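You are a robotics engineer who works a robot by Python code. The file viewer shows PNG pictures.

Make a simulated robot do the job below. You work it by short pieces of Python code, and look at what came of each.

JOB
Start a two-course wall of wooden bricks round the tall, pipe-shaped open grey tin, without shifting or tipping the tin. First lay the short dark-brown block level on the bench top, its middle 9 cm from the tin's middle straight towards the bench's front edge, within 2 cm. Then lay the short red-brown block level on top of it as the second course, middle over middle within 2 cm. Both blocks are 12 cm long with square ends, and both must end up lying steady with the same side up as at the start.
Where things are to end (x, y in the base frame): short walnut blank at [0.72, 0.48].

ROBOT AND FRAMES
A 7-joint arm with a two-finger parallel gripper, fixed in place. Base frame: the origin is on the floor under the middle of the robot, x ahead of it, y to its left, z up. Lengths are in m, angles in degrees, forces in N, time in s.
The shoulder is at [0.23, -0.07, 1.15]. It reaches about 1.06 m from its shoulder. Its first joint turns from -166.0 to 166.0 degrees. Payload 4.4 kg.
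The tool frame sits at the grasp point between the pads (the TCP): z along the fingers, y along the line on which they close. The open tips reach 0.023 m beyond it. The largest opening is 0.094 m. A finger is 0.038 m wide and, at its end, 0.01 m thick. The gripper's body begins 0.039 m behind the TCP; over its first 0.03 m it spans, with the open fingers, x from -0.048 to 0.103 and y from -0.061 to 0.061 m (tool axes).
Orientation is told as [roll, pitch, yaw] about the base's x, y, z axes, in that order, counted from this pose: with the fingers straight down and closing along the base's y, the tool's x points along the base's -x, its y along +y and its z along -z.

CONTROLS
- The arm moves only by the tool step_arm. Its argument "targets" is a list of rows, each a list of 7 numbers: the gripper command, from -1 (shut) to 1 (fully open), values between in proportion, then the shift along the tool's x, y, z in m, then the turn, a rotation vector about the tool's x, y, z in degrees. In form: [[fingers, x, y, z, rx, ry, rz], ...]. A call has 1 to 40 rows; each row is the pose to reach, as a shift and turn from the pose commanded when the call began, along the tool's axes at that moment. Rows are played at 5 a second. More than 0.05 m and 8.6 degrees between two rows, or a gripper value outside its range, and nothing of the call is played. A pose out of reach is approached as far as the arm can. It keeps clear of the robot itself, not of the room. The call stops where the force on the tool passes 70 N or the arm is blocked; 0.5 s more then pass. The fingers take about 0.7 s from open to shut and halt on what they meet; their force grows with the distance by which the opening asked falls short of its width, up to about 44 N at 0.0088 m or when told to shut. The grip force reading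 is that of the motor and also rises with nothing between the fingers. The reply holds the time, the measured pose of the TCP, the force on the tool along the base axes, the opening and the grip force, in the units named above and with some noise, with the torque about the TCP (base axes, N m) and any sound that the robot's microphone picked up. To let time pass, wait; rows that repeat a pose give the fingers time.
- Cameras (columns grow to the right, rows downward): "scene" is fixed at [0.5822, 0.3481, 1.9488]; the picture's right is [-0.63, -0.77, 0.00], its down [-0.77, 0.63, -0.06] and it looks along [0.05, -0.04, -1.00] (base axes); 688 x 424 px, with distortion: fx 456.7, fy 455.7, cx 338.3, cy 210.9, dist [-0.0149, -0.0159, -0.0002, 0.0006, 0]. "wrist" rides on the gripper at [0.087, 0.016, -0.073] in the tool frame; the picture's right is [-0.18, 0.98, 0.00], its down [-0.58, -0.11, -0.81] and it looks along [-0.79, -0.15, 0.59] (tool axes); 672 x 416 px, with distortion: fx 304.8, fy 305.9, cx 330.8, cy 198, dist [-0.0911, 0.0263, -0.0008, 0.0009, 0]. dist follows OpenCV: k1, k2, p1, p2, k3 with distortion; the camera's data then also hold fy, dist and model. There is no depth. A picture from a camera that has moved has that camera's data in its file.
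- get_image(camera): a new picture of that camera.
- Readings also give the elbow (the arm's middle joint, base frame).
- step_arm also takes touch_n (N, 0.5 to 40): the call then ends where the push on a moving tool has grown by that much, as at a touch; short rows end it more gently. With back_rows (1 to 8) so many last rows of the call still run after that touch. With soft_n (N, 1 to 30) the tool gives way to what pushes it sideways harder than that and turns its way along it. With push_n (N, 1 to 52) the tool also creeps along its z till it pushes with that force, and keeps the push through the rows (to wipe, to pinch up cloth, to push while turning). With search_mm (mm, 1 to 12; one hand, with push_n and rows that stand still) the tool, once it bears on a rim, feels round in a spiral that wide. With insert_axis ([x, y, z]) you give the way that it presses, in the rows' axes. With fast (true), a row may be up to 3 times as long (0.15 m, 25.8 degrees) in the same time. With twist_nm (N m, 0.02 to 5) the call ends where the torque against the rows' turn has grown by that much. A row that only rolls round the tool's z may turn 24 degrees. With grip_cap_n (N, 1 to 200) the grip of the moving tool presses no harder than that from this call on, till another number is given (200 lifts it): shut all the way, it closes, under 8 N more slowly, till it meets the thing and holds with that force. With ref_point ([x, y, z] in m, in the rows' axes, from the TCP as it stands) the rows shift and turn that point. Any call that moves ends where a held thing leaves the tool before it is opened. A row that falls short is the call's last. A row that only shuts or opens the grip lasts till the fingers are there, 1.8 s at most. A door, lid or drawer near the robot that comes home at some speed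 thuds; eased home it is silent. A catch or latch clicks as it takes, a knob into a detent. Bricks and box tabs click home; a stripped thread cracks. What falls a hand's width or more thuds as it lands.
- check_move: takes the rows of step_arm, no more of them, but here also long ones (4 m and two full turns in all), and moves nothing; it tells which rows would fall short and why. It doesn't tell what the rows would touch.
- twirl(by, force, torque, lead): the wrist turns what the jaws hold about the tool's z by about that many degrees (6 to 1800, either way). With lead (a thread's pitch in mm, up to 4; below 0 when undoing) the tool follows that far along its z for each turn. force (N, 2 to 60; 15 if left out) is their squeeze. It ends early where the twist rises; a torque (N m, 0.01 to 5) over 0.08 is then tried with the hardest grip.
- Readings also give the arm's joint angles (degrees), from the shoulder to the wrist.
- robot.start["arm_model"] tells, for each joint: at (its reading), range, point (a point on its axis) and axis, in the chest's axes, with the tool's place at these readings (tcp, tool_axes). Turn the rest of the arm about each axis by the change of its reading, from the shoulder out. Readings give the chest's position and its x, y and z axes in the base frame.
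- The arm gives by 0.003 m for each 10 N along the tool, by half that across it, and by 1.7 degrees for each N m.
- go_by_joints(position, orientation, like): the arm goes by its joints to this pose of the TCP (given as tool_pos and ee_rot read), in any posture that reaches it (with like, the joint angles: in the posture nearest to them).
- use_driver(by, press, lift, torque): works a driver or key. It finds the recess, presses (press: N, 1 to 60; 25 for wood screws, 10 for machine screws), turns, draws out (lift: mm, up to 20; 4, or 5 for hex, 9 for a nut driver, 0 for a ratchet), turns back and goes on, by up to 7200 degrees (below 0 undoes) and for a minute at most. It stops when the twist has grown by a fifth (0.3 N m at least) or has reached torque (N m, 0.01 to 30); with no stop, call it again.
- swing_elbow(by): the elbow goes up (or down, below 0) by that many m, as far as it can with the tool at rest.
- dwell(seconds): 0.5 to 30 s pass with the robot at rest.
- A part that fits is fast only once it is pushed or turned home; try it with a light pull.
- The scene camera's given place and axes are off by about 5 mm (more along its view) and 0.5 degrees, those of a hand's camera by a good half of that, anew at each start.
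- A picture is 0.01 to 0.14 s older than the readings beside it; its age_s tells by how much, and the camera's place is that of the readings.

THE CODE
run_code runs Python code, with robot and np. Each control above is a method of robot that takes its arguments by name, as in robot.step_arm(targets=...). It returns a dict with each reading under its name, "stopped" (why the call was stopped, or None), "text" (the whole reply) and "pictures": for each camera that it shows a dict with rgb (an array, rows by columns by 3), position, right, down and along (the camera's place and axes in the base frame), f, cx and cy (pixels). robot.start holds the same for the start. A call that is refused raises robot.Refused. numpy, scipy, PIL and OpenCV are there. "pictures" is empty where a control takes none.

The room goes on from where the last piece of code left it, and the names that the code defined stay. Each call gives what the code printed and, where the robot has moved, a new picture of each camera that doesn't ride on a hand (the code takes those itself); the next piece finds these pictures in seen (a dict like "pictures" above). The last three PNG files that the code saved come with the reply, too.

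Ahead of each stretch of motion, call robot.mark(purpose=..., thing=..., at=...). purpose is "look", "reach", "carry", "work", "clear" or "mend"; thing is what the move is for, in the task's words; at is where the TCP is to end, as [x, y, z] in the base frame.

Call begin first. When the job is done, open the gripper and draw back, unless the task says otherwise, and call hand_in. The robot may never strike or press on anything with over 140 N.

Request:
begin()

```text
The code runs in /workdir/runs/start0.
time_s: 0.0
tool_pos: [0.5049, 0.2714, 1.1749]
ee_rot: [0.1, 0.0, 0.0]
force: [-0.1, -0.2, -1.0]
torque: [0.0, -0.03, 0.01]
finger_gap: 0.0939
grasp_force: 0.1
joint angles: [-51.1, 8.1, 0.2, 125.1, 0.0, 46.8, 51.2]
elbow: [0.2967, 0.013, 1.6039]
chest position: [0.2311, -0.0002, 1.1509]
chest axes: [[1.0, 0.0, -0.001], [0.0, 1.0, -0.0002], [0.001, 0.0002, 1.0]]
at 0 s; pictures: scene
```

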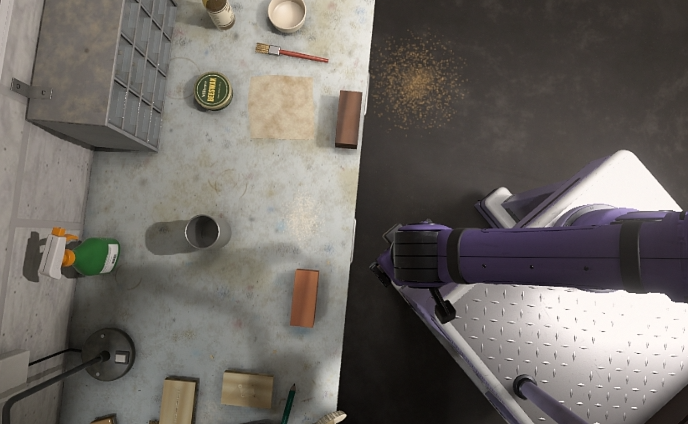

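```python
import cv2, os
from PIL import Image
s=robot.start
for k,v in s.items():
    if k!='pictures': print(k,v)
for n,p in s['pictures'].items():
    print(n,{k:v for k,v in p.items() if k!='rgb'})
r=robot.get_image(camera='scene'); sc=r['pictures']['scene']
r=robot.get_image(camera='wrist'); w0=r['pictures']['wrist']
print({k:v for k,v in w0.items() if k!='rgb'})
Image.fromarray(sc['rgb']).resize((688*2,424*2),Image.LANCZOS).save('sc.png')
Image.fromarray(w0['rgb']).resize((672*2,416*2),Image.LANCZOS).save('w0.png')
```

```text
stopped None
text time_s: 0.0
tool_pos: [0.5049, 0.2714, 1.1749]
ee_rot: [0.1, 0.0, 0.0]
force: [-0.1, -0.2, -1.0]
torque: [0.0, -0.03, 0.01]
finger_gap: 0.0939
grasp_force: 0.1
joint angles: [-51.1, 8.1, 0.2, 125.1, 0.0, 46.8, 51.2]
elbow: [0.2967, 0.013, 1.6039]
chest position: [0.2311, -0.0002, 1.1509]
chest axes: [[1.0, 0.0, -0.001], [0.0, 1.0, -0.0002], [0.001, 0.0002, 1.0]]
time_s 0.0
tool_pos [0.5049, 0.2714, 1.1749]
ee_rot [0.1, 0.0, 0.0]
force [-0.1, -0.2, -1.0]
torque [0.0, -0.03, 0.01]
finger_gap 0.0939
grasp_force 0.1
joint angles [-51.1, 8.1, 0.2, 125.1, 0.0, 46.8, 51.2]
elbow [0.2967, 0.013, 1.6039]
chest position [0.2311, -0.0002, 1.1509]
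chest axes [[1.0, 0.0, -0.001], [0.0, 1.0, -0.0002], [0.001, 0.0002, 1.0]]
arm_model {'at': [-51.06, 8.11, 0.15, 125.1, -0.04, 46.79, 51.23], 'range': [[-164.0, 164.0], [-84.0, 118.0], [-147.0, 147.0], [2.0, 147.0], [-164.0, 164.0], [-115.0, 115.0], [-172.0, 172.0]], 'point': [[-0.001, -0.0702, -0.1595], [-0.0012, -0.0702, 0.0005], [0.0111, -0.0549, 0.1391], [0.0657, 0.0132, 0.4564], [0.1441, 0.1107, 0.3964], [0.2727, 0.2705, 0.204], [0.2727, 0.2706, 0.134]], 'axis': [[0.001, 0.0002, -1.0], [-0.7777, 0.6286, -0.0007], [0.0877, 0.1096, 0.9901], [-0.7794, 0.6265, -0.0003], [0.4571, 0.5683, -0.6841], [-0.7797, 0.6262, -0.0008], [0.0011, 0.0002, -1.0]], 'slides': [False, False, False, False, False, False, False], 'tcp': [0.2729, 0.2706, 0.027], 'tool_axes': [[-1.0, 0.0, -0.0011], [0.0, 1.0, 0.0002], [0.0011, 0.0002, -1.0]]}
scene {'position': array([0.5822, 0.3481, 1.9488]), 'right': array([-0.6329, -0.7742,  0.    ]), 'down': array([-0.7727,  0.6316, -0.0628]), 'along': array([ 0.0487, -0.0398, -0.998 ]), 'f': 456.7, 'cx': 338.3, 'cy': 210.9, 'fy': 455.7, 'dist': array([-0.0149, -0.0159, -0.0002,  0.0006,  0.    ]), 'model': 'radial', 'age_s': 0.025}
wrist {'position': array([0.4178, 0.2881, 1.2491]), 'right': array([ 0.1838,  0.983 , -0.0016]), 'down': array([ 0.5823, -0.1075,  0.8059]), 'along': array([ 0.792 , -0.1491, -0.5921]), 'f': 304.8, 'cx': 330.8, 'cy': 198.0, 'fy': 305.9, 'dist': array([-0.0911,  0.0263, -0.0008,  0.0009,  0.    ]), 'model': 'radial', 'age_s': 0.043}
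{'position': array([0.4178, 0.2881, 1.2491]), 'right': array([ 0.1838,  0.983 , -0.0016]), 'down': array([ 0.5823, -0.1075,  0.8059]), 'along': array([ 0.792 , -0.1491, -0.5921]), 'f': 304.8, 'cx': 330.8, 'cy': 198.0, 'fy': 305.9, 'dist': array([-0.0911,  0.0263, -0.0008,  0.0009,  0.    ]), 'model': 'radial', 'age_s': 0.043}
at 0 s; pictures: sc.png, w0.png
```

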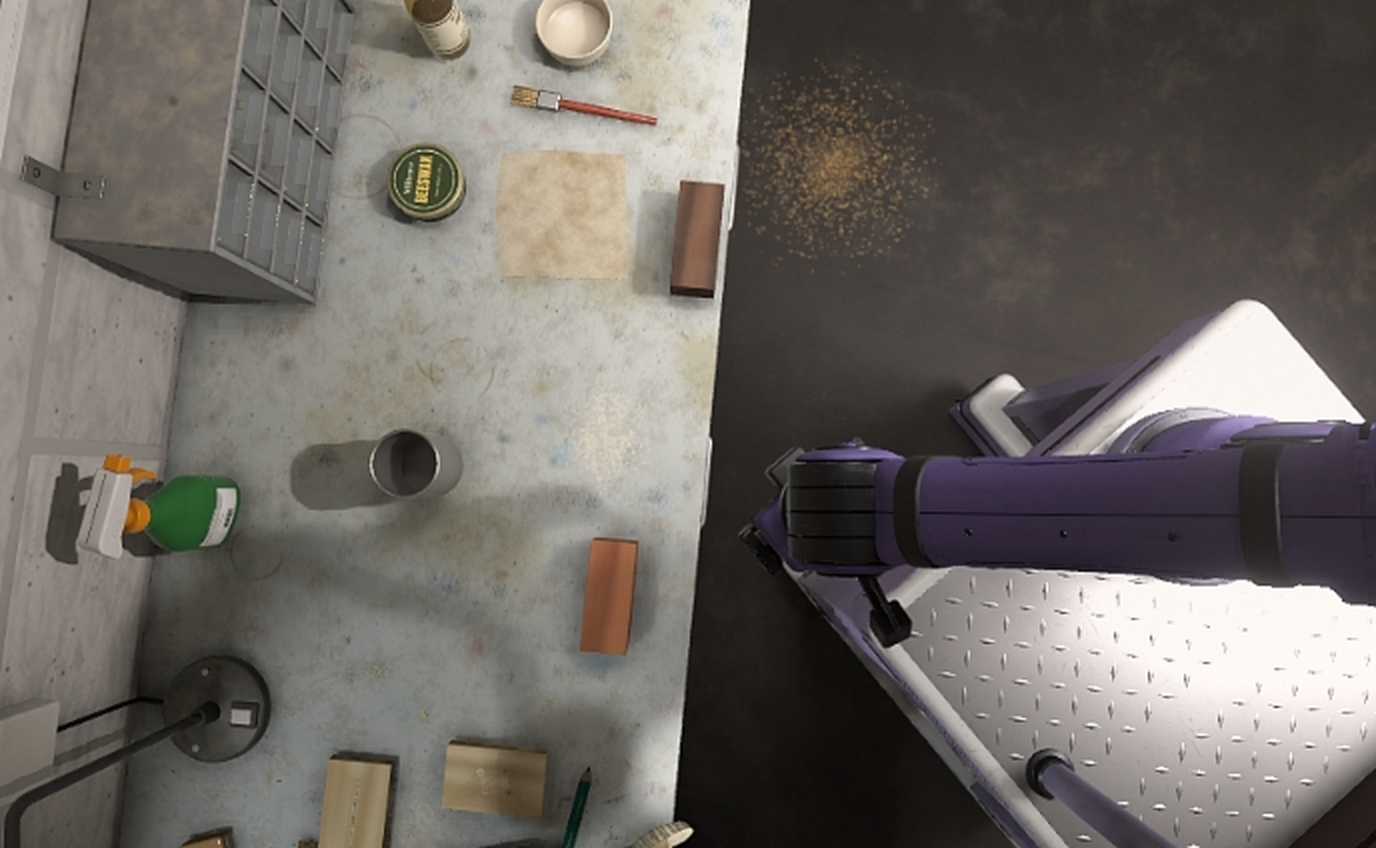

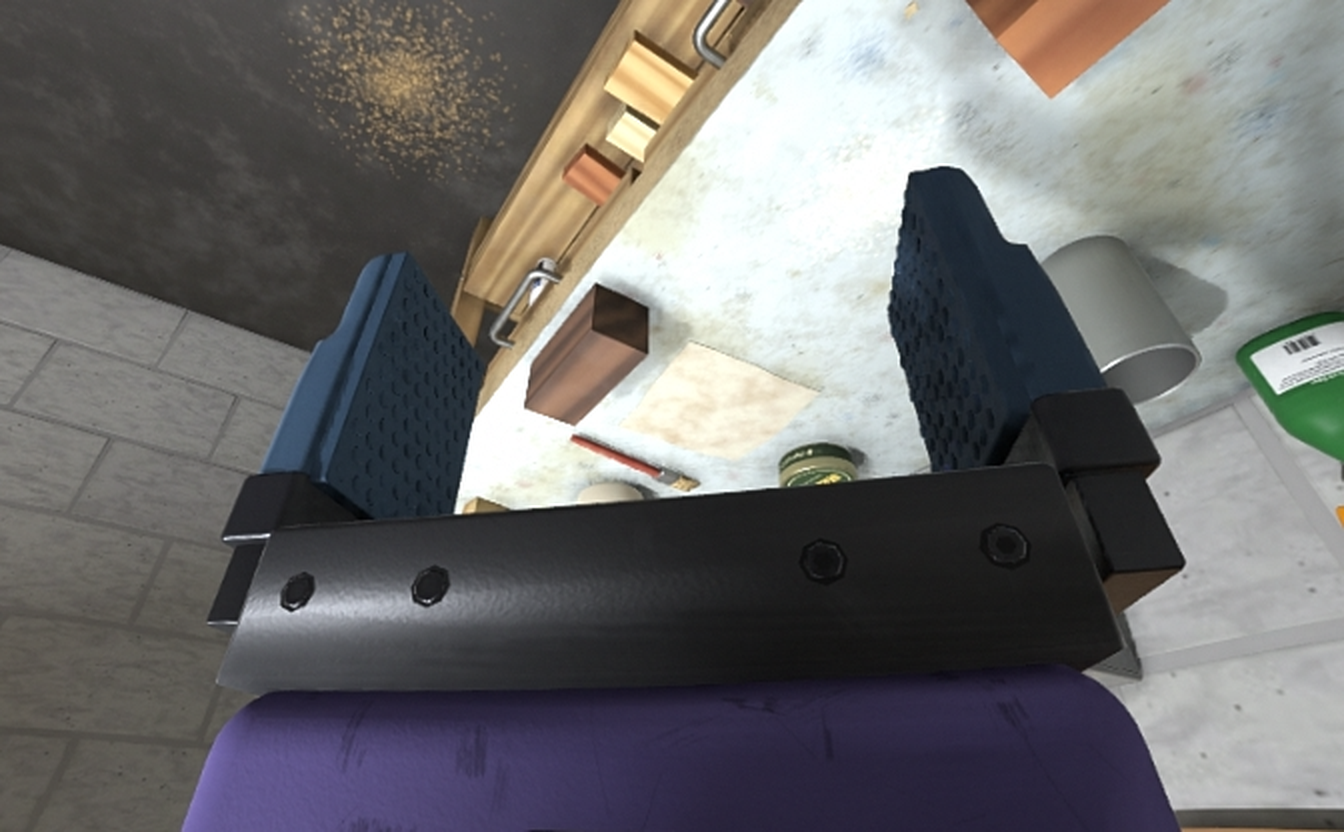

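```python
from scipy.spatial.transform import Rotation as Rot
def K(p): return np.array([[p['f'],0,p['cx']],[0,p['fy'],p['cy']],[0,0,1.]])
def Rc(p):
    M=np.stack([p['right'],p['down'],p['along']],1); u,_,vt=np.linalg.svd(M); return u@vt
def ray(p,uv):
    n=cv2.undistortPoints(np.array(uv,float).reshape(-1,1,2),K(p),np.array(p['dist'],float)).reshape(2)
    d=Rc(p)@np.array([n[0],n[1],1.]); return np.array(p['position'],float),d/np.linalg.norm(d)
def onz(p,uv,z):
    o,d=ray(p,uv); return o+d*(z-o[2])/d[2]
def proj(p,X):
    X=np.array(X,float).reshape(-1,3); Xc=(X-p['position'])@Rc(p)
    return cv2.projectPoints(Xc,np.zeros(3),np.zeros(3),K(p),np.array(p['dist'],float))[0].reshape(-1,2)
def tri(obs):
    A=np.zeros((3,3));b=np.zeros(3);L=[]
    for p,uv in obs:
        o,d=ray(p,uv);M=np.eye(3)-np.outer(d,d);A+=M;b+=M@o;L.append((M,o))
    X=np.linalg.solve(A,b); return X,[round(float(np.linalg.norm(M@(X-o))),4) for M,o in L]
def crop(p,x0,y0,x1,y1,s,name,pts=None,lines=None,gamma=1.0):
    im=p['rgb'][y0:y1,x0:x1]
    im=(255*(im/255.)**gamma).astype(np.uint8)
    im=cv2.resize(im,None,fx=s,fy=s,interpolation=cv2.INTER_CUBIC).copy()
    f=lambda q:(int(round((q[0]-x0+.5)*s-.5)),int(round((q[1]-y0+.5)*s-.5)))
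    for x in range((x0+9)//10*10,x1,10):
        u=f((x,0))[0]; cv2.line(im,(u,0),(u,8),(255,0,0),1); cv2.putText(im,str(x),(u-12,20),0,.4,(255,0,0),1)
    for y in range((y0+9)//10*10,y1,10):
        v=f((0,y))[1]; cv2.line(im,(0,v),(8,v),(255,0,0),1); cv2.putText(im,str(y),(10,v+4),0,.4,(255,0,0),1)
    if pts is not None:
        for q in pts: cv2.circle(im,f(q),2,(0,255,0),-1)
    if lines is not None:
        for a,b in lines: cv2.line(im,f(a),f(b),(0,255,0),1)
    Image.fromarray(im).save(name)
def avgpic(cam,n=6):
    ps=[robot.get_image(camera=cam)['pictures'][cam] for _ in range(n)]
    p=dict(ps[-1]); p['rgb']=np.mean([q['rgb'] for q in ps],0).round().astype(np.uint8); return p
crop(sc,315,75,385,165,10,'a.png',gamma=.8)
crop(w0,245,125,345,225,10,'b.png',gamma=.8)
crop(sc,270,255,340,340,10,'c.png',gamma=.8)
```

```text
at 0 s; pictures: a.png, b.png, c.png
```

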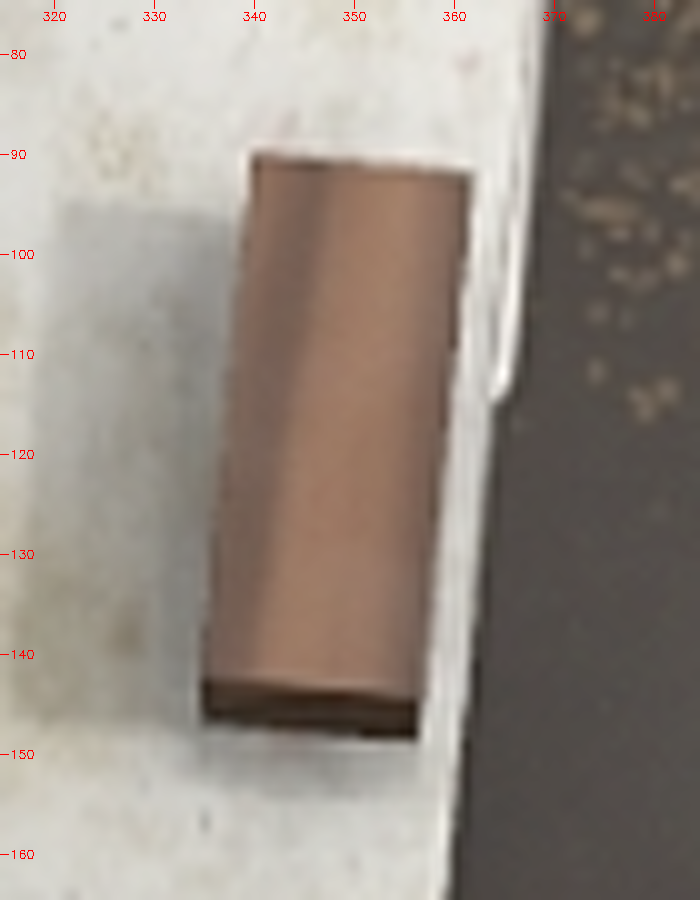

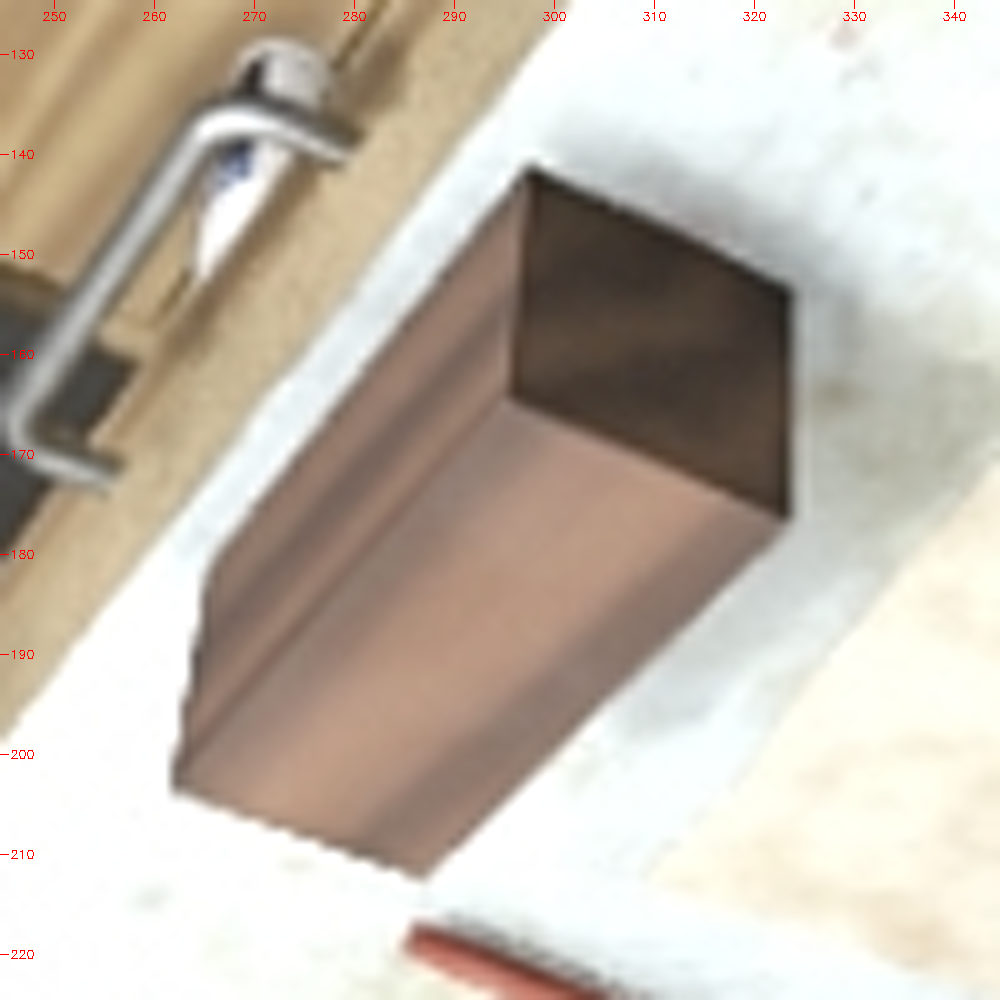

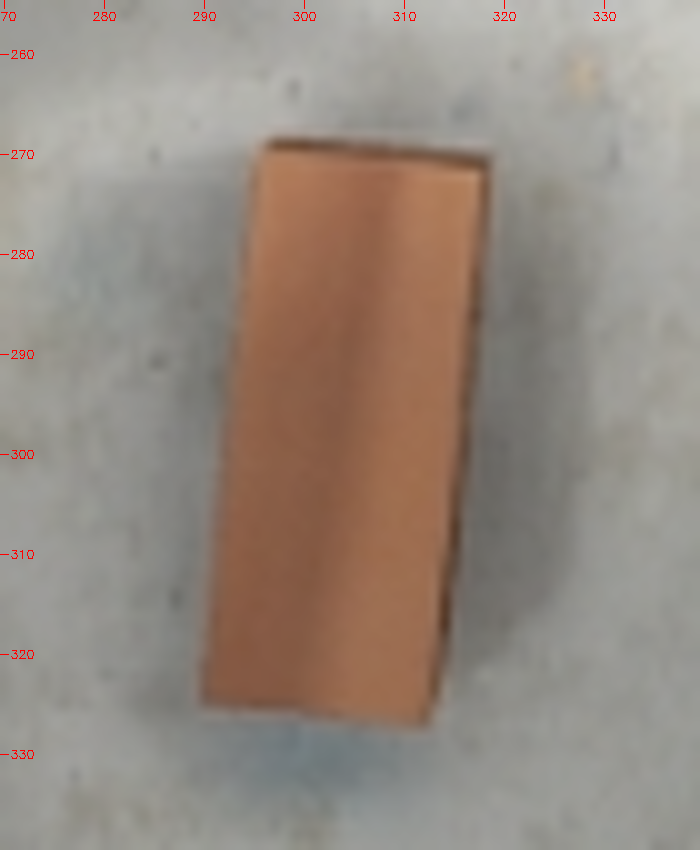

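```python
pairs={'top near front':((356.6,144.3),(295.7,164.0)),
'top near back':((334.6,142.3),(323.7,176.6)),
'top far front':((362,91.6),(261.7,203.7)),
'top far back':((339.8,89.7),(287,212.6)),
'bot near front':((356.5,148.8),(297.5,141)),
'bot near back':((334.7,147),(324,153.6))}
for k,(a,b) in pairs.items(): print(k,*tri([(sc,a),(w0,b)]))
crop(sc,170,200,245,265,12,'a.png',gamma=.8)
crop(w0,500,100,625,215,8,'b.png',gamma=.9)
crop(w0,470,0,600,60,8,'c.png',gamma=1)
```

```text
top near front [0.71824444 0.1831847  0.95909935] [0.0017, 0.0017]
top near back [0.75237154 0.21687973 0.95864342] [0.0024, 0.0024]
top far front [0.80233011 0.09946553 0.95783559] [0.0008, 0.0008]
top far back [0.83685075 0.13367203 0.95692867] [0.0017, 0.0017]
bot near front [0.71651841 0.18287015 0.91456899] [0.0014, 0.0014]
bot near back [0.7516934  0.21717525 0.91238369] [0.0028, 0.0028]
at 0 s; pictures: a.png, b.png, c.png
```

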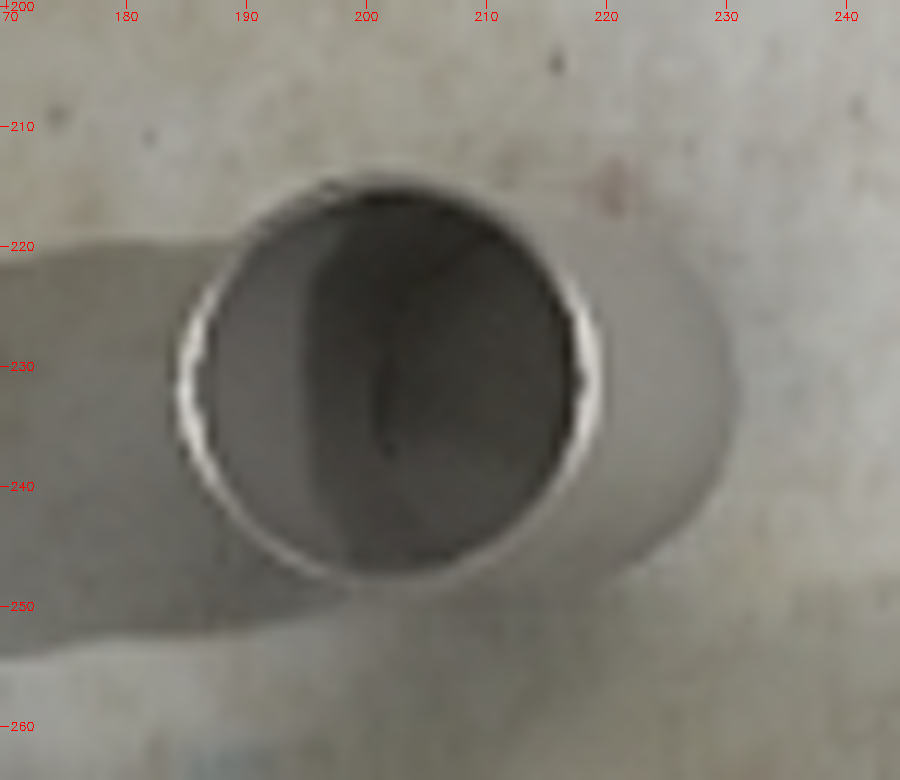

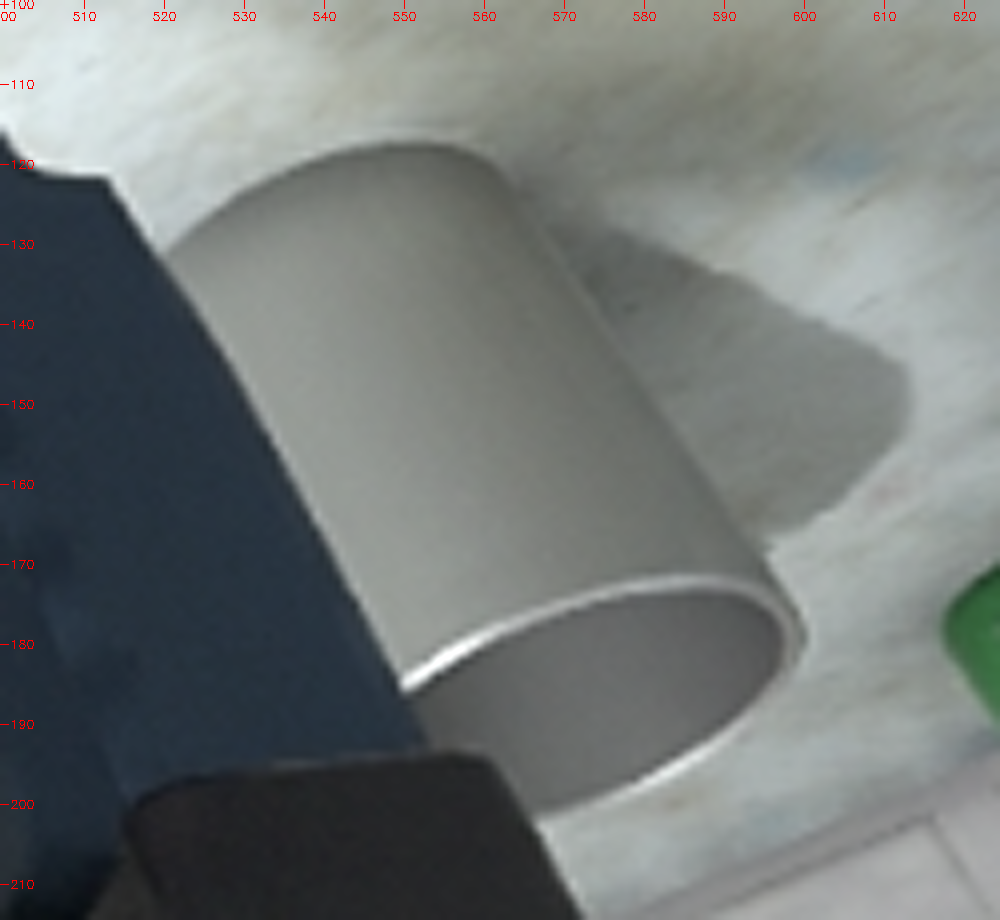

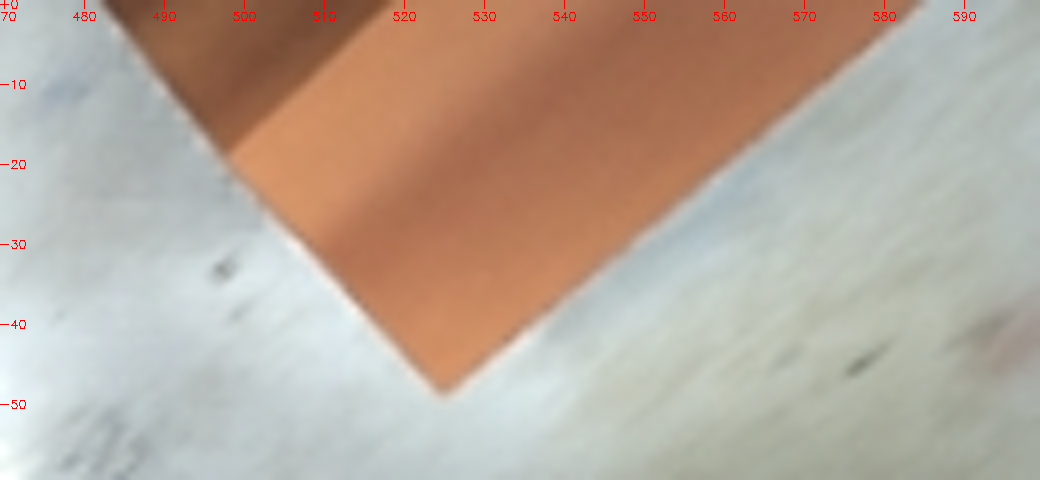

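```python
from scipy.optimize import least_squares
np.set_printoptions(precision=4,suppress=True)
print(tri([(sc,(317.8,271.6)),(w0,(498,19))]),tri([(sc,(295.4,269.8)),(w0,(525,49.2))]))
zt=0.958
red=np.array([onz(sc,q,zt) for q in [(317.8,271.6),(295.4,269.8),(289.6,325.2),(312.5,327.3)]]);print(red,red.mean(0),[np.linalg.norm(red[i]-red[i-1]) for i in range(4)])
d=red[0]-red[3]+red[1]-red[2];print('red ang',np.degrees(np.arctan2(d[1],d[0])))
dk=np.array([onz(sc,q,zt) for q in [(362,91.6),(339.8,89.7),(334.6,142.3),(356.6,144.3)]]);print(dk,dk.mean(0),[np.linalg.norm(dk[i]-dk[i-1]) for i in range(4)])
d=dk[0]-dk[3]+dk[1]-dk[2];print('dk ang',np.degrees(np.arctan2(d[1],d[0])))
rs=[(184.4,232),(219.5,231),(202,213.8),(202,248.8),(190,244.3),(214.5,243.5)]
rw=[(550,184.3),(560,178),(570,173.5),(585,171),(595,173),(600,179.5),(597,186),(590,192.8),(580,198.3),(570,201.2)]
bw=[(521,130.5),(530,124),(540,119),(550,117.2),(558,118.3)]
bs=[(231.2,232),(229,240),(224,246)]
def res(x):
    c=x[:2];r=x[2];o=[]
    o+=[np.linalg.norm(onz(sc,q,x[3])[:2]-c)-r for q in rs]
    o+=[np.linalg.norm(onz(w0,q,x[3])[:2]-c)-r for q in rw]
    o+=[np.linalg.norm(onz(w0,q,x[4])[:2]-c)-r for q in bw]
    o+=[np.linalg.norm(onz(sc,q,x[4])[:2]-c)-r for q in bs]
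    return o
f=least_squares(res,[.78,.54,.035,1.03,.91]);print(f.x,f.fun)
g=sc['rgb'].astype(float).mean(2)
E=[]
for v in [10,40,130,160,190,280,320,360,395]:
    row=g[v,325:390]; dd=np.diff(row); i=np.argmin(dd); 
    if v==130: continue
    E.append(onz(sc,(325+i+.5,v),0.911))
E=np.array(E);print(E); d=E[0]-E[-1];print(np.degrees(np.arctan2(d[1],d[0])))
```

```text
(array([0.5596, 0.4219, 0.9576]), [0.0051, 0.0051]) (array([0.5937, 0.4564, 0.9578]), [0.0057, 0.0057])
[[0.5567 0.426  0.958 ]
 [0.5903 0.461  0.958 ]
 [0.5061 0.5451 0.958 ]
 [0.4717 0.5099 0.958 ]] [0.5312 0.4855 0.958 ] [np.float64(0.11944897039616535), np.float64(0.04849966379012243), np.float64(0.11896402938006334), np.float64(0.04929964242053456)]
red ang -44.781255133657154
[[0.8025 0.1003 0.958 ]
 [0.837  0.1356 0.958 ]
 [0.7527 0.2192 0.958 ]
 [0.7187 0.1846 0.958 ]] [0.7777 0.1599 0.958 ] [np.float64(0.11890081067995127), np.float64(0.04930257666388789), np.float64(0.11866762919019139), np.float64(0.048487036618224885)]
dk ang -44.97918830005421
[0.7754 0.5502 0.0358 1.008  0.9056] [ 0.0035 -0.0017 -0.0041  0.005   0.0055  0.0025  0.0018  0.0004  0.0001
 -0.0029 -0.0053 -0.0048 -0.0034 -0.0006  0.001   0.0002  0.0031  0.0007
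 -0.0001 -0.002  -0.0037 -0.0014  0.0013  0.0048]
[[ 0.9476 -0.0572  0.911 ]
 [ 0.8958 -0.0053  0.911 ]
 [ 0.6928  0.1949  0.911 ]
 [ 0.6436  0.2442  0.911 ]
 [ 0.497   0.388   0.911 ]
 [ 0.4336  0.4517  0.911 ]
 [ 0.3706  0.5148  0.911 ]
 [ 0.3152  0.5688  0.911 ]]
-44.711541553648324
at 0 s; pictures: none, as the robot has not moved
```

```python
def Rtool(rpy): return Rot.from_euler('xyz',rpy,degrees=True).as_matrix()@np.diag([-1.,1,-1])
R0=Rtool(s['ee_rot']);P0=np.array(s['tool_pos'])
wt=dict(w0); wt['position']=R0.T@(w0['position']-P0)
for k in ['right','down','along']: wt[k]=R0.T@w0[k]
print(wt['position'],wt['right'],wt['down'],wt['along'])
def onax(p,uv,ax,val):
    o,d=ray(p,uv); return o+d*(val-o[ax])/d[ax]
a=onax(wt,(135,263.5),2,-.039);b=onax(wt,(526,231),2,-.039);print('rail front',a,b)
print('rail back',onax(wt,(108,341),0,a[0]),onax(wt,(561,324),0,b[0]))
print('finger tips',onax(wt,(202,126),1,-.047),onax(wt,(455,86),1,.047),onax(wt,(243,182),1,-.047),onax(wt,(444,155),1,.047))
print('finger root',onax(wt,(163,241),1,-.047),onax(wt,(515,198),1,.047))
for x in [.019,.021,.025]:
    print('carriage',x,[onax(wt,q,0,x) for q in [(124,237),(110,269),(562,194),(580,230),(592,282),(104,311)]])
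for x in [.03,.04,.048]:
    print('purple',x,[onax(wt,q,0,x) for q in [(130,346),(520,332),(91,415),(590,415)]])
crop(sc,355,205,480,335,8,'a.png',gamma=.6)
crop(w0,60,60,640,416,2,'b.png',gamma=.6)
```

```text
[ 0.0871  0.0168 -0.0742] [-0.1838  0.983   0.0033] [-0.5823 -0.1061 -0.8061] [-0.792  -0.1501  0.5918]
rail front [ 0.0185 -0.0547 -0.039 ] [ 0.0187  0.051  -0.039 ]
rail back [ 0.0185 -0.054  -0.0605] [ 0.0187  0.0506 -0.0603]
finger tips [ 0.0205 -0.047   0.017 ] [0.0217 0.047  0.0159] [-0.018  -0.047   0.0198] [-0.0129  0.047   0.0168]
finger root [ 0.019  -0.047  -0.0324] [ 0.0279  0.047  -0.0354]
carriage 0.019 [array([ 0.019 , -0.0624, -0.0298]), array([ 0.019 , -0.0625, -0.0406]), array([ 0.019 ,  0.0631, -0.0299]), array([ 0.019 ,  0.0628, -0.0403]), array([ 0.019 ,  0.0599, -0.0526]), array([ 0.019 , -0.0585, -0.0529])]
carriage 0.021 [array([ 0.021 , -0.0601, -0.0311]), array([ 0.021 , -0.0602, -0.0415]), array([ 0.021 ,  0.0617, -0.0312]), array([ 0.021 ,  0.0615, -0.0413]), array([ 0.021 ,  0.0586, -0.0532]), array([ 0.021 , -0.0563, -0.0536])]
carriage 0.025 [array([ 0.025 , -0.0555, -0.0337]), array([ 0.025 , -0.0555, -0.0435]), array([ 0.025 ,  0.059 , -0.0338]), array([ 0.025 ,  0.0588, -0.0433]), array([ 0.025 ,  0.0561, -0.0545]), array([ 0.025 , -0.0519, -0.0548])]
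purple 0.03 [array([ 0.03  , -0.036 , -0.0637]), array([ 0.03  ,  0.0382, -0.0634]), array([ 0.03  , -0.0396, -0.0758]), array([ 0.03  ,  0.0441, -0.0752])]
purple 0.04 [array([ 0.04  , -0.0268, -0.0656]), array([ 0.04  ,  0.0344, -0.0653]), array([ 0.04  , -0.0297, -0.0755]), array([ 0.04  ,  0.0393, -0.075 ])]
purple 0.048 [array([ 0.048 , -0.0194, -0.067 ]), array([ 0.048 ,  0.0314, -0.0668]), array([ 0.048 , -0.0218, -0.0753]), array([ 0.048 ,  0.0355, -0.0749])]
at 0 s; pictures: a.png, b.png
```

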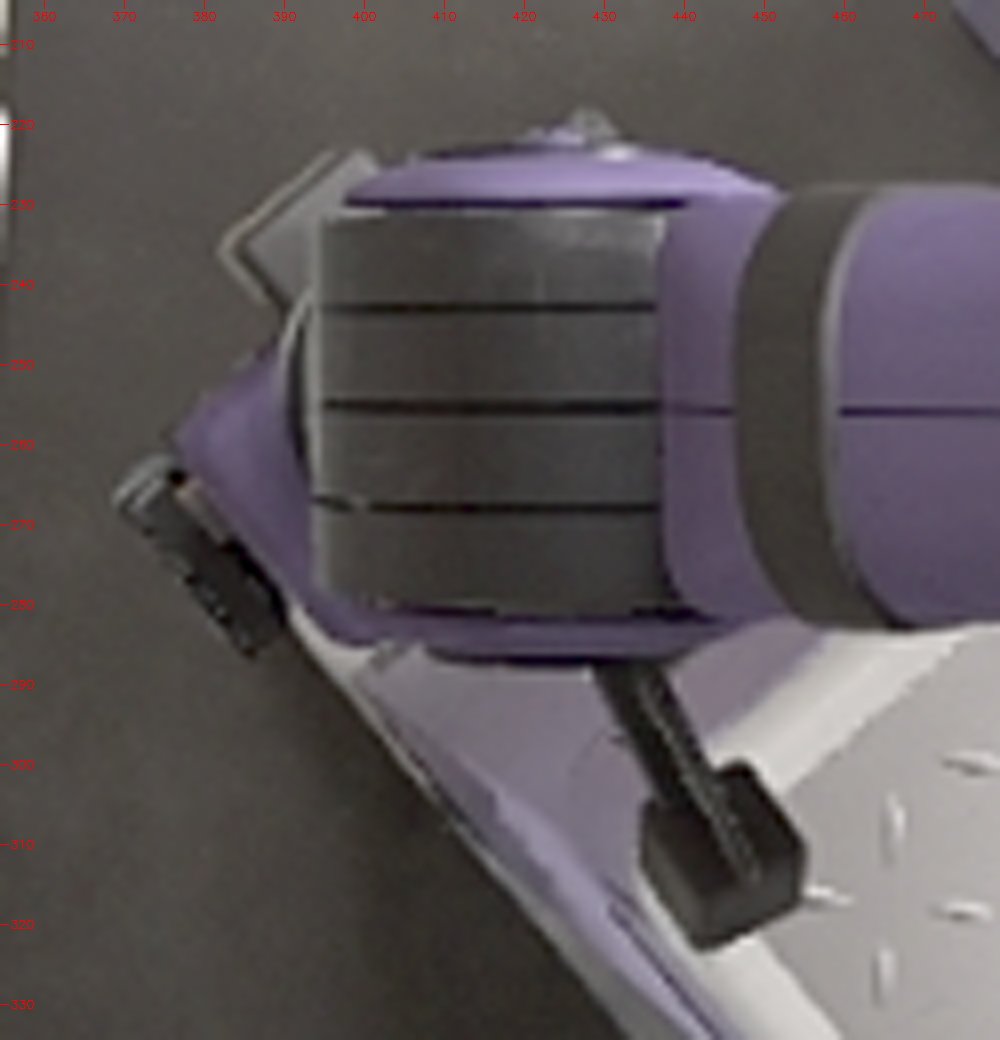

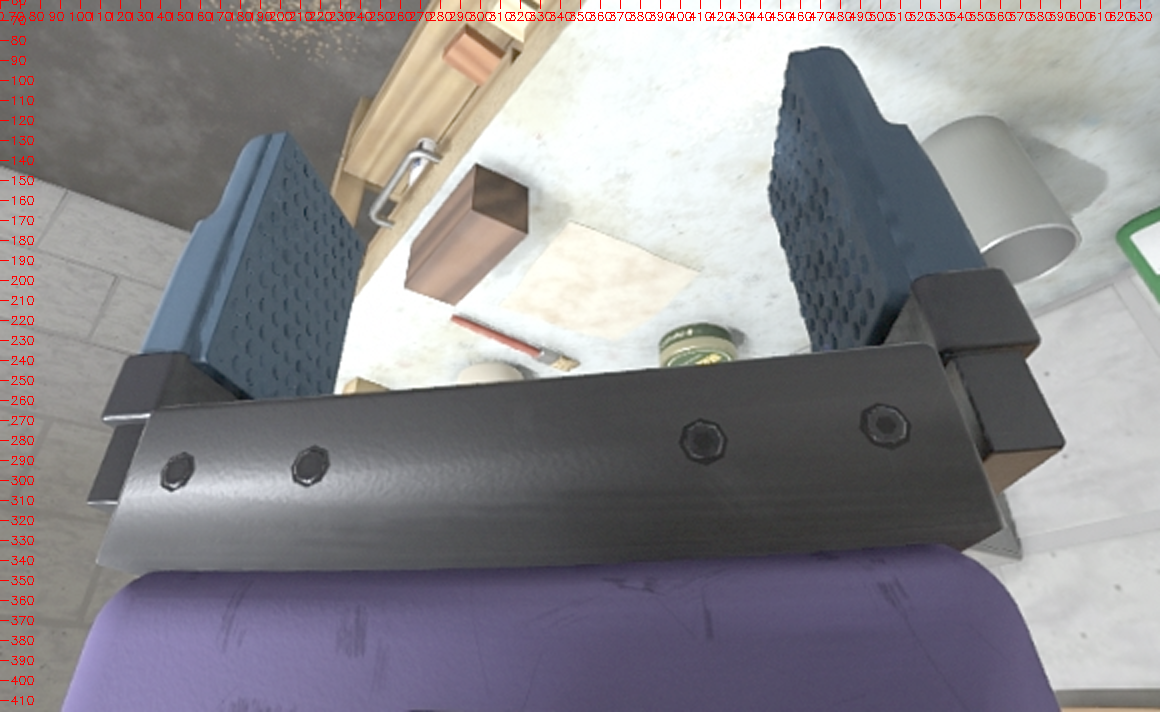

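```python
def Rgrasp(ang,lean):
    a=np.radians(ang);t=np.radians(lean);u=np.array([np.cos(a),np.sin(a),0])
    y=np.array([-u[1],u[0],0]); z=-u*np.sin(t)+np.array([0,0,-np.cos(t)]); return np.stack([np.cross(y,z),y,z],1)
state={'P':np.array(s['tool_pos']),'R':Rtool(s['ee_rot'])}
def upd(r):
    state['P']=np.array(r['tool_pos']);state['R']=Rtool(r['ee_rot']);state['r']=r
    print({k:r[k] for k in ['stopped','time_s','tool_pos','ee_rot','force','torque','finger_gap','grasp_force','joint angles']})
    ex=[l for l in r['text'].split('\n') if l.split(':')[0] not in r or 'sound' in l]
    if ex: print(ex)
def row(P,R,g):
    return [float(g)]+list(map(float,state['R'].T@(P-state['P'])))+list(map(float,Rot.from_matrix(state['R'].T@R).as_rotvec(degrees=True)))
def gcmd(gap): return float(np.clip(gap/0.094*2-1,-1,1))
from math import comb
def path(ctrl,R1,g0,g1,step=0.04,dang=7,grange=(0,1),rrange=(0,1),nmin=3):
    C=np.array([state['P']]+[np.array(c,float) for c in ctrl]);n=len(C)-1
    t=np.linspace(0,1,400);B=sum(comb(n,i)*(t**i*(1-t)**(n-i))[:,None]*C[i] for i in range(n+1))
    L=np.r_[0,np.cumsum(np.linalg.norm(np.diff(B,axis=0),axis=1))]
    rv=Rot.from_matrix(state['R'].T@R1).as_rotvec()
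    N=max(nmin,int(np.ceil(1.5*max(L[-1]/step,np.degrees(np.linalg.norm(rv))/dang/(rrange[1]-rrange[0])))))
    rows=[];pts=[]
    for k in range(1,N+1):
        q=k/N;q=q*q*(3-2*q)
        P=np.array([np.interp(q*L[-1],L,B[:,j]) for j in range(3)])
        fr=np.clip((q-rrange[0])/(rrange[1]-rrange[0]),0,1);fg=np.clip((q-grange[0])/(grange[1]-grange[0]),0,1)
        rows.append(row(P,state['R']@Rot.from_rotvec(rv*fr).as_matrix(),g0+(g1-g0)*fg));pts.append(P)
    return rows,np.array(pts)
Rg=Rgrasp(-45,30)
pre=np.array([0.778,0.159,1.035])
chk=[row(np.array(p),Rg,1) for p in [pre,(0.797,0.140,0.944),(0.79,0.17,1.0),(0.735,0.462,1.0),(0.735,0.462,0.944),(0.735,0.462,1.02),(0.538,0.478,1.03),(0.538,0.478,0.944),(0.538,0.478,1.03),(0.723,0.475,1.03),(0.723,0.475,0.99)]]
print(robot.check_move(targets=chk)['text'])
rows,pts=path([(0.70,0.20,1.14),pre],Rg,1,1,step=0.045)
print(pts);print(robot.check_move(targets=rows)['text'])
```

```text
every row is in reach
[[0.511  0.2692 1.1738]
 [0.5277 0.263  1.1705]
 [0.5529 0.2536 1.1648]
 [0.5841 0.2418 1.1565]
 [0.6188 0.2284 1.145 ]
 [0.6547 0.2141 1.1303]
 [0.6891 0.1999 1.1124]
 [0.7198 0.1867 1.0923]
 [0.7449 0.1753 1.0717]
 [0.7631 0.1666 1.0532]
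 [0.7742 0.161  1.04  ]
 [0.778  0.159  1.035 ]]
every row is in reach
at 0 s; pictures: scene
```

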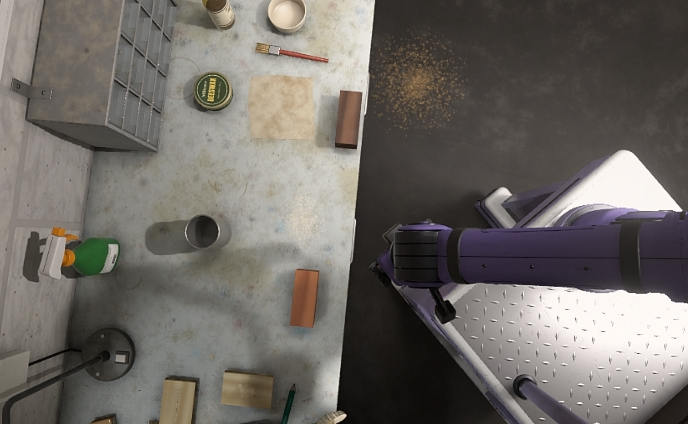

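```python
sc0=avgpic('scene')
robot.mark(purpose='reach',thing='short dark-brown block',at=[0.797,0.140,0.944])
r=robot.step_arm(targets=rows);upd(r)
w1=robot.get_image(camera='wrist')['pictures']['wrist']
Image.fromarray(w1['rgb']).resize((672*2,416*2),Image.LANCZOS).save('w1.png')
print(proj(w1,dk))
```

```text
{'stopped': None, 'time_s': 3.4, 'tool_pos': [0.777, 0.1578, 1.0358], 'ee_rot': [-0.1, 29.8, -44.9], 'force': [0.2, 0.0, -0.6], 'torque': [0.0, -0.01, 0.02], 'finger_gap': 0.0939, 'grasp_force': 0.1, 'joint angles': [-19.1, 40.2, -5.3, 99.8, 33.1, 61.2, 37.7]}
[[323.0745 220.4325]
 [394.7904 212.6314]
 [375.8102  14.1208]
 [288.3156  31.4095]]
at 3 s; pictures: scene, w1.png
```

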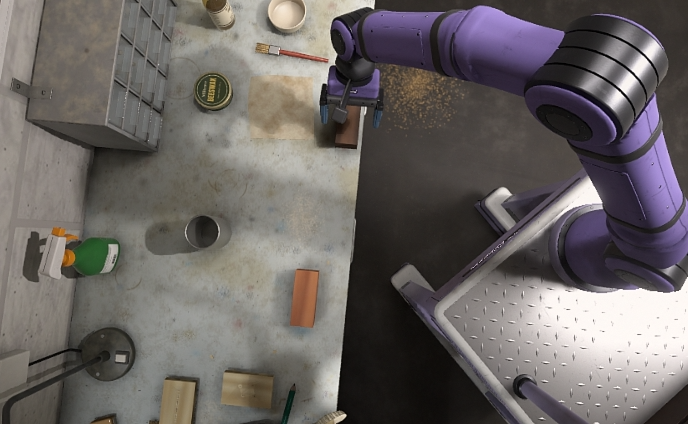

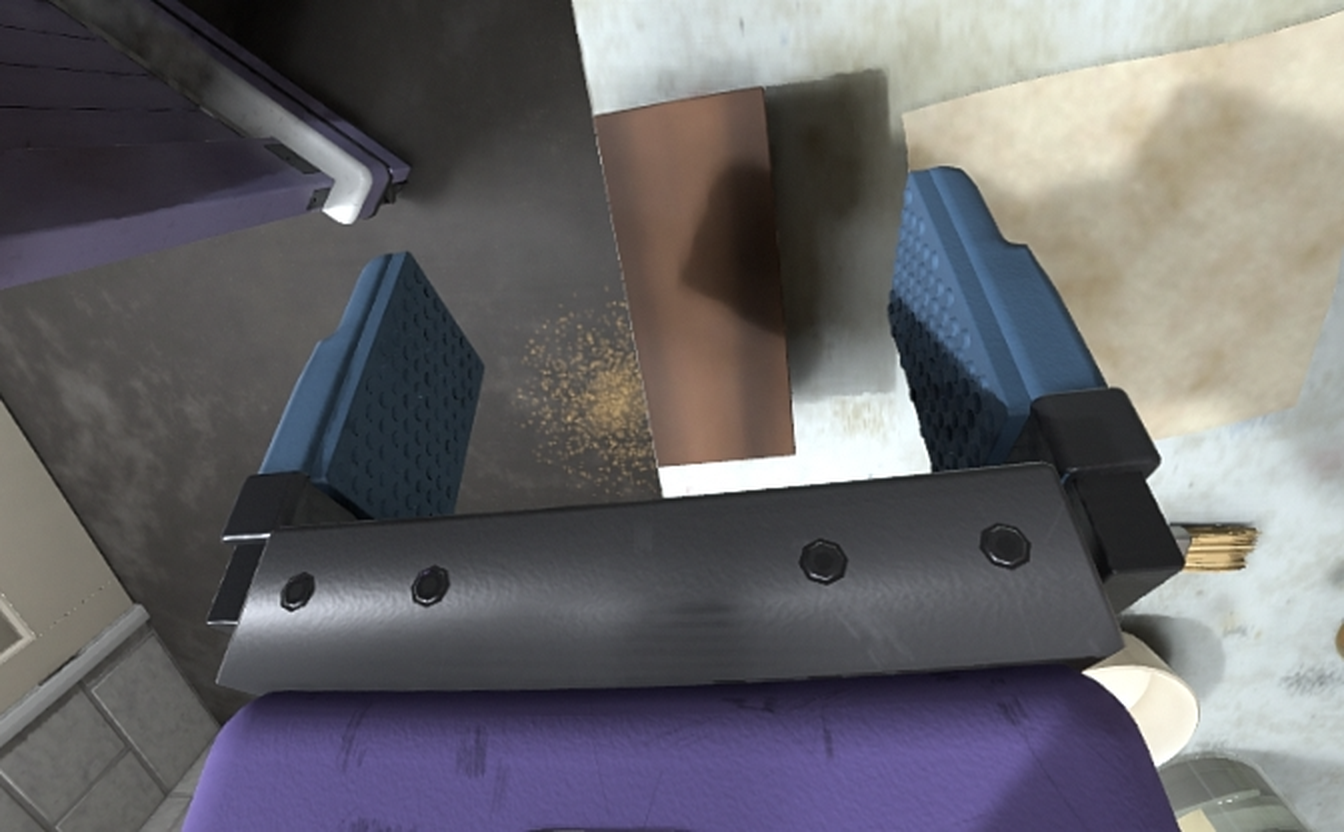

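```python
sc1=avgpic('scene'); P1=state['P'].copy();R1=state['R'].copy()
def adj(p,e):
    q=dict(p);R=Rc(p);q['position']=np.array(p['position'])+R@e[:3];R2=R@Rot.from_rotvec(e[3:6]).as_matrix()
    q['right'],q['down'],q['along']=R2.T;return q
def box(c,ang,z,w,L=.12):
    u=np.array([np.cos(ang),np.sin(ang),0]);n=np.array([-u[1],u[0],0]);C=np.array([c[0],c[1],z])
    return np.array([C+u*L/2-n*w/2,C+u*L/2+n*w/2,C-u*L/2+n*w/2,C-u*L/2-n*w/2])
def intool(w,P,R):
    q=dict(w); q['position']=R.T@(w['position']-P)
    for k in ['right','down','along']: q[k]=R.T@w[k]
    return q
print(intool(w1,P1,R1)['position'])
wt['position']=np.array([.087,.0163,-.0733])
extra=[]
def unpack(x): return dict(es=x[:6],ew=x[6:12],zb=x[12],w=x[13],dc=x[14:16],da=x[16],rc=x[17:19],ra=x[19],tc=x[20:22],tr=x[22],tz=x[23],rail=x[24:27],w2=x[27])
def BA(x):
    v=unpack(x);S=adj(sc,v['es']);W0=adj(w0,v['ew']);W1=adj(w1,v['ew']);WT=adj(wt,v['ew'])
    o=[v['es']/np.array([.004,.004,.008,.007,.007,.007]),v['ew']/np.array([.0025,.0025,.004,.004,.004,.004])]
    T=box(v['dc'],v['da'],v['zb']+v['w'],v['w']);B=box(v['dc'],v['da'],v['zb'],v['w']);Tr=box(v['rc'],v['ra'],v['zb']+v['w2'],v['w2'])
    o.append((proj(S,T)-[(362,91.6),(339.8,89.7),(334.6,142.3),(356.6,144.3)]).ravel()/.4)
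    o.append((proj(S,B[2:])-[(334.7,147),(356.5,148.8)]).ravel()/.4)
    o.append((proj(W0,T)-[(261.7,203.7),(287,212.6),(323.7,176.6),(295.7,164)]).ravel()/.6)
    o.append((proj(W0,B[[0,2,3]])-[(265.3,181.7),(324,153.6),(297.5,141)]).ravel()/.6)
    o.append((proj(W1,T)-[(329.3,232.8),(397.3,227.3),(381.3,43.3),(296.8,57.3)]).ravel()/.8)
    o.append((proj(S,Tr)-[(317.8,271.6),(295.4,269.8),(289.6,325.2),(312.5,327.3)]).ravel()/.4)
    o.append((proj(W0,Tr[:2])-[(498,19),(525,49.2)]).ravel()/.7)
    c,rr=v['tc'],v['tr']
    o.append(np.array([np.linalg.norm(onz(S,q,v['tz'])[:2]-c)-rr for q in rs]+[np.linalg.norm(onz(W0,q,v['tz'])[:2]-c)-rr for q in rw]+[np.linalg.norm(onz(W0,q,v['zb'])[:2]-c)-rr for q in bw]+[np.linalg.norm(onz(S,q,v['zb'])[:2]-c)-rr for q in bs])/.0012)
    rx,ry,rz=v['rail']
    o.append((proj(WT,[(rx,-ry,-.039),(rx,ry,-.039),(rx,-ry,rz),(rx,ry,rz)])-[(135,263.5),(526,231),(108,341),(561,324)]).ravel()/2.)
    for fn in extra: o.append(fn(v,x))
    return np.concatenate(o)
x0=np.r_[np.zeros(12),.905,.05,.778,.16,-np.pi/4,.531,.485,-np.pi/4,.78,.547,.036,1.01,.02,.05,-.06,.05]
def solve(x0):
    f=least_squares(BA,x0,x_scale=.005);sd=np.sqrt(np.diag(np.linalg.inv(f.jac.T@f.jac)))
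    for k,vv in unpack(f.x).items(): print(k,np.round(vv,4),'+-',np.round(unpack(sd)[k],4))
    print('rms',np.sqrt(np.mean(f.fun**2)),np.abs(f.fun).max(),np.degrees([f.x[16],f.x[19]]));return f.x
X=solve(x0);V=unpack(X)
crop(sc1,305,40,400,160,8,'a.png',gamma=.7)
```

```text
[ 0.0861  0.0161 -0.0744]
es [-0.0002 -0.0027  0.0045  0.0084 -0.001   0.0033] +- [0.0033 0.0033 0.0032 0.0032 0.0033 0.0036]
ew [ 0.0007 -0.0026  0.0009 -0.0028 -0.0031  0.0005] +- [0.0009 0.0012 0.0014 0.0028 0.0025 0.0023]
zb 0.8989 +- 0.0015
w 0.0494 +- 0.0004
dc [0.7882 0.1515] +- [0.0011 0.0008]
da -0.7859 +- 0.0041
rc [0.5412 0.4801] +- [0.0016 0.0011]
ra -0.7832 +- 0.007
tc [0.7833 0.549 ] +- [0.002  0.0013]
tr 0.0363 +- 0.0004
tz 1.003 +- 0.0015
rail [ 0.0254  0.0477 -0.0583] +- [0.0028 0.0021 0.0009]
w2 0.0494 +- 0.0006
rms 0.4797600345106712 1.1987806742672804 [-45.0283 -44.8768]
at 3 s; pictures: a.png
```

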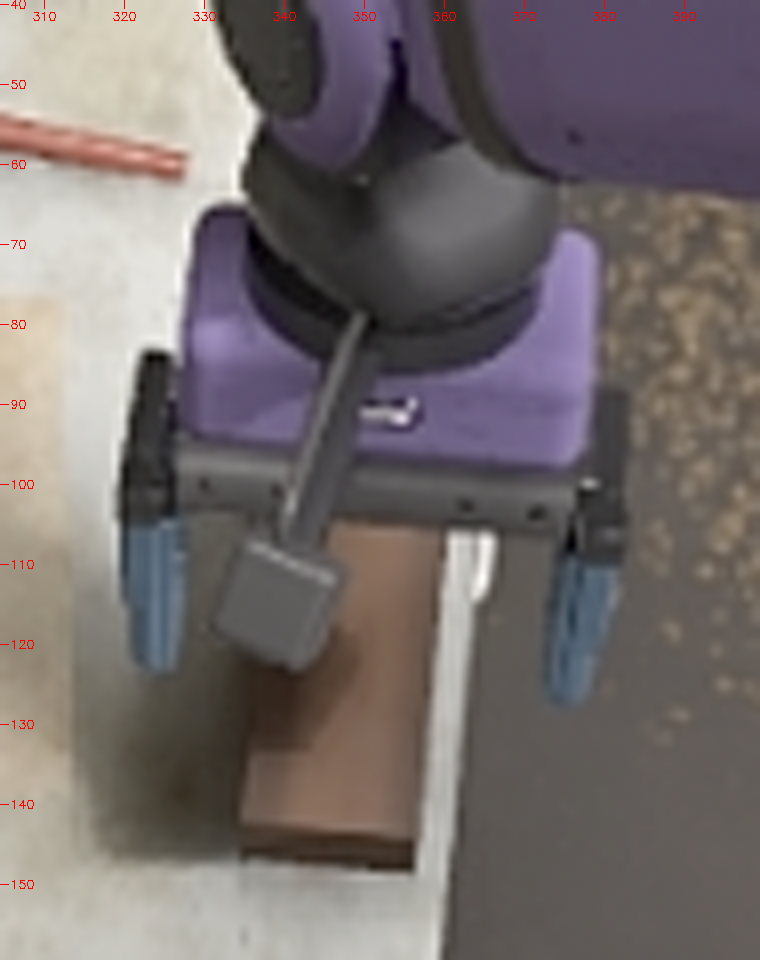

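```python
u=np.array([1,-1,0])/2**.5;n=np.array([1,1,0])/2**.5
G=np.r_[V['dc'],0.939]+0.025*u
robot.mark(purpose='reach',thing='short dark-brown block',at=G.tolist())
rows,pts=path([G+[0,0,.045],G],Rg,1,gcmd(.076),step=0.025)
rows.append(row(G,Rg,-1))
r=robot.step_arm(targets=rows);upd(r);print(G)
w2=robot.get_image(camera='wrist')['pictures']['wrist']
Image.fromarray(w2['rgb']).resize((672*2,416*2),Image.LANCZOS).save('w1.png')
```

```text
{'stopped': None, 'time_s': 6.2, 'tool_pos': [0.8066, 0.1354, 0.941], 'ee_rot': [-0.3, 30.2, -45.2], 'force': [-0.1, -0.6, 0.2], 'torque': [-0.05, -0.09, 0.02], 'finger_gap': 0.0505, 'grasp_force': 44.3, 'joint angles': [-16.3, 50.7, -5.3, 95.5, 35.2, 57.3, 32.0]}
[0.8059 0.1339 0.939 ]
at 6 s; pictures: scene, w1.png
```

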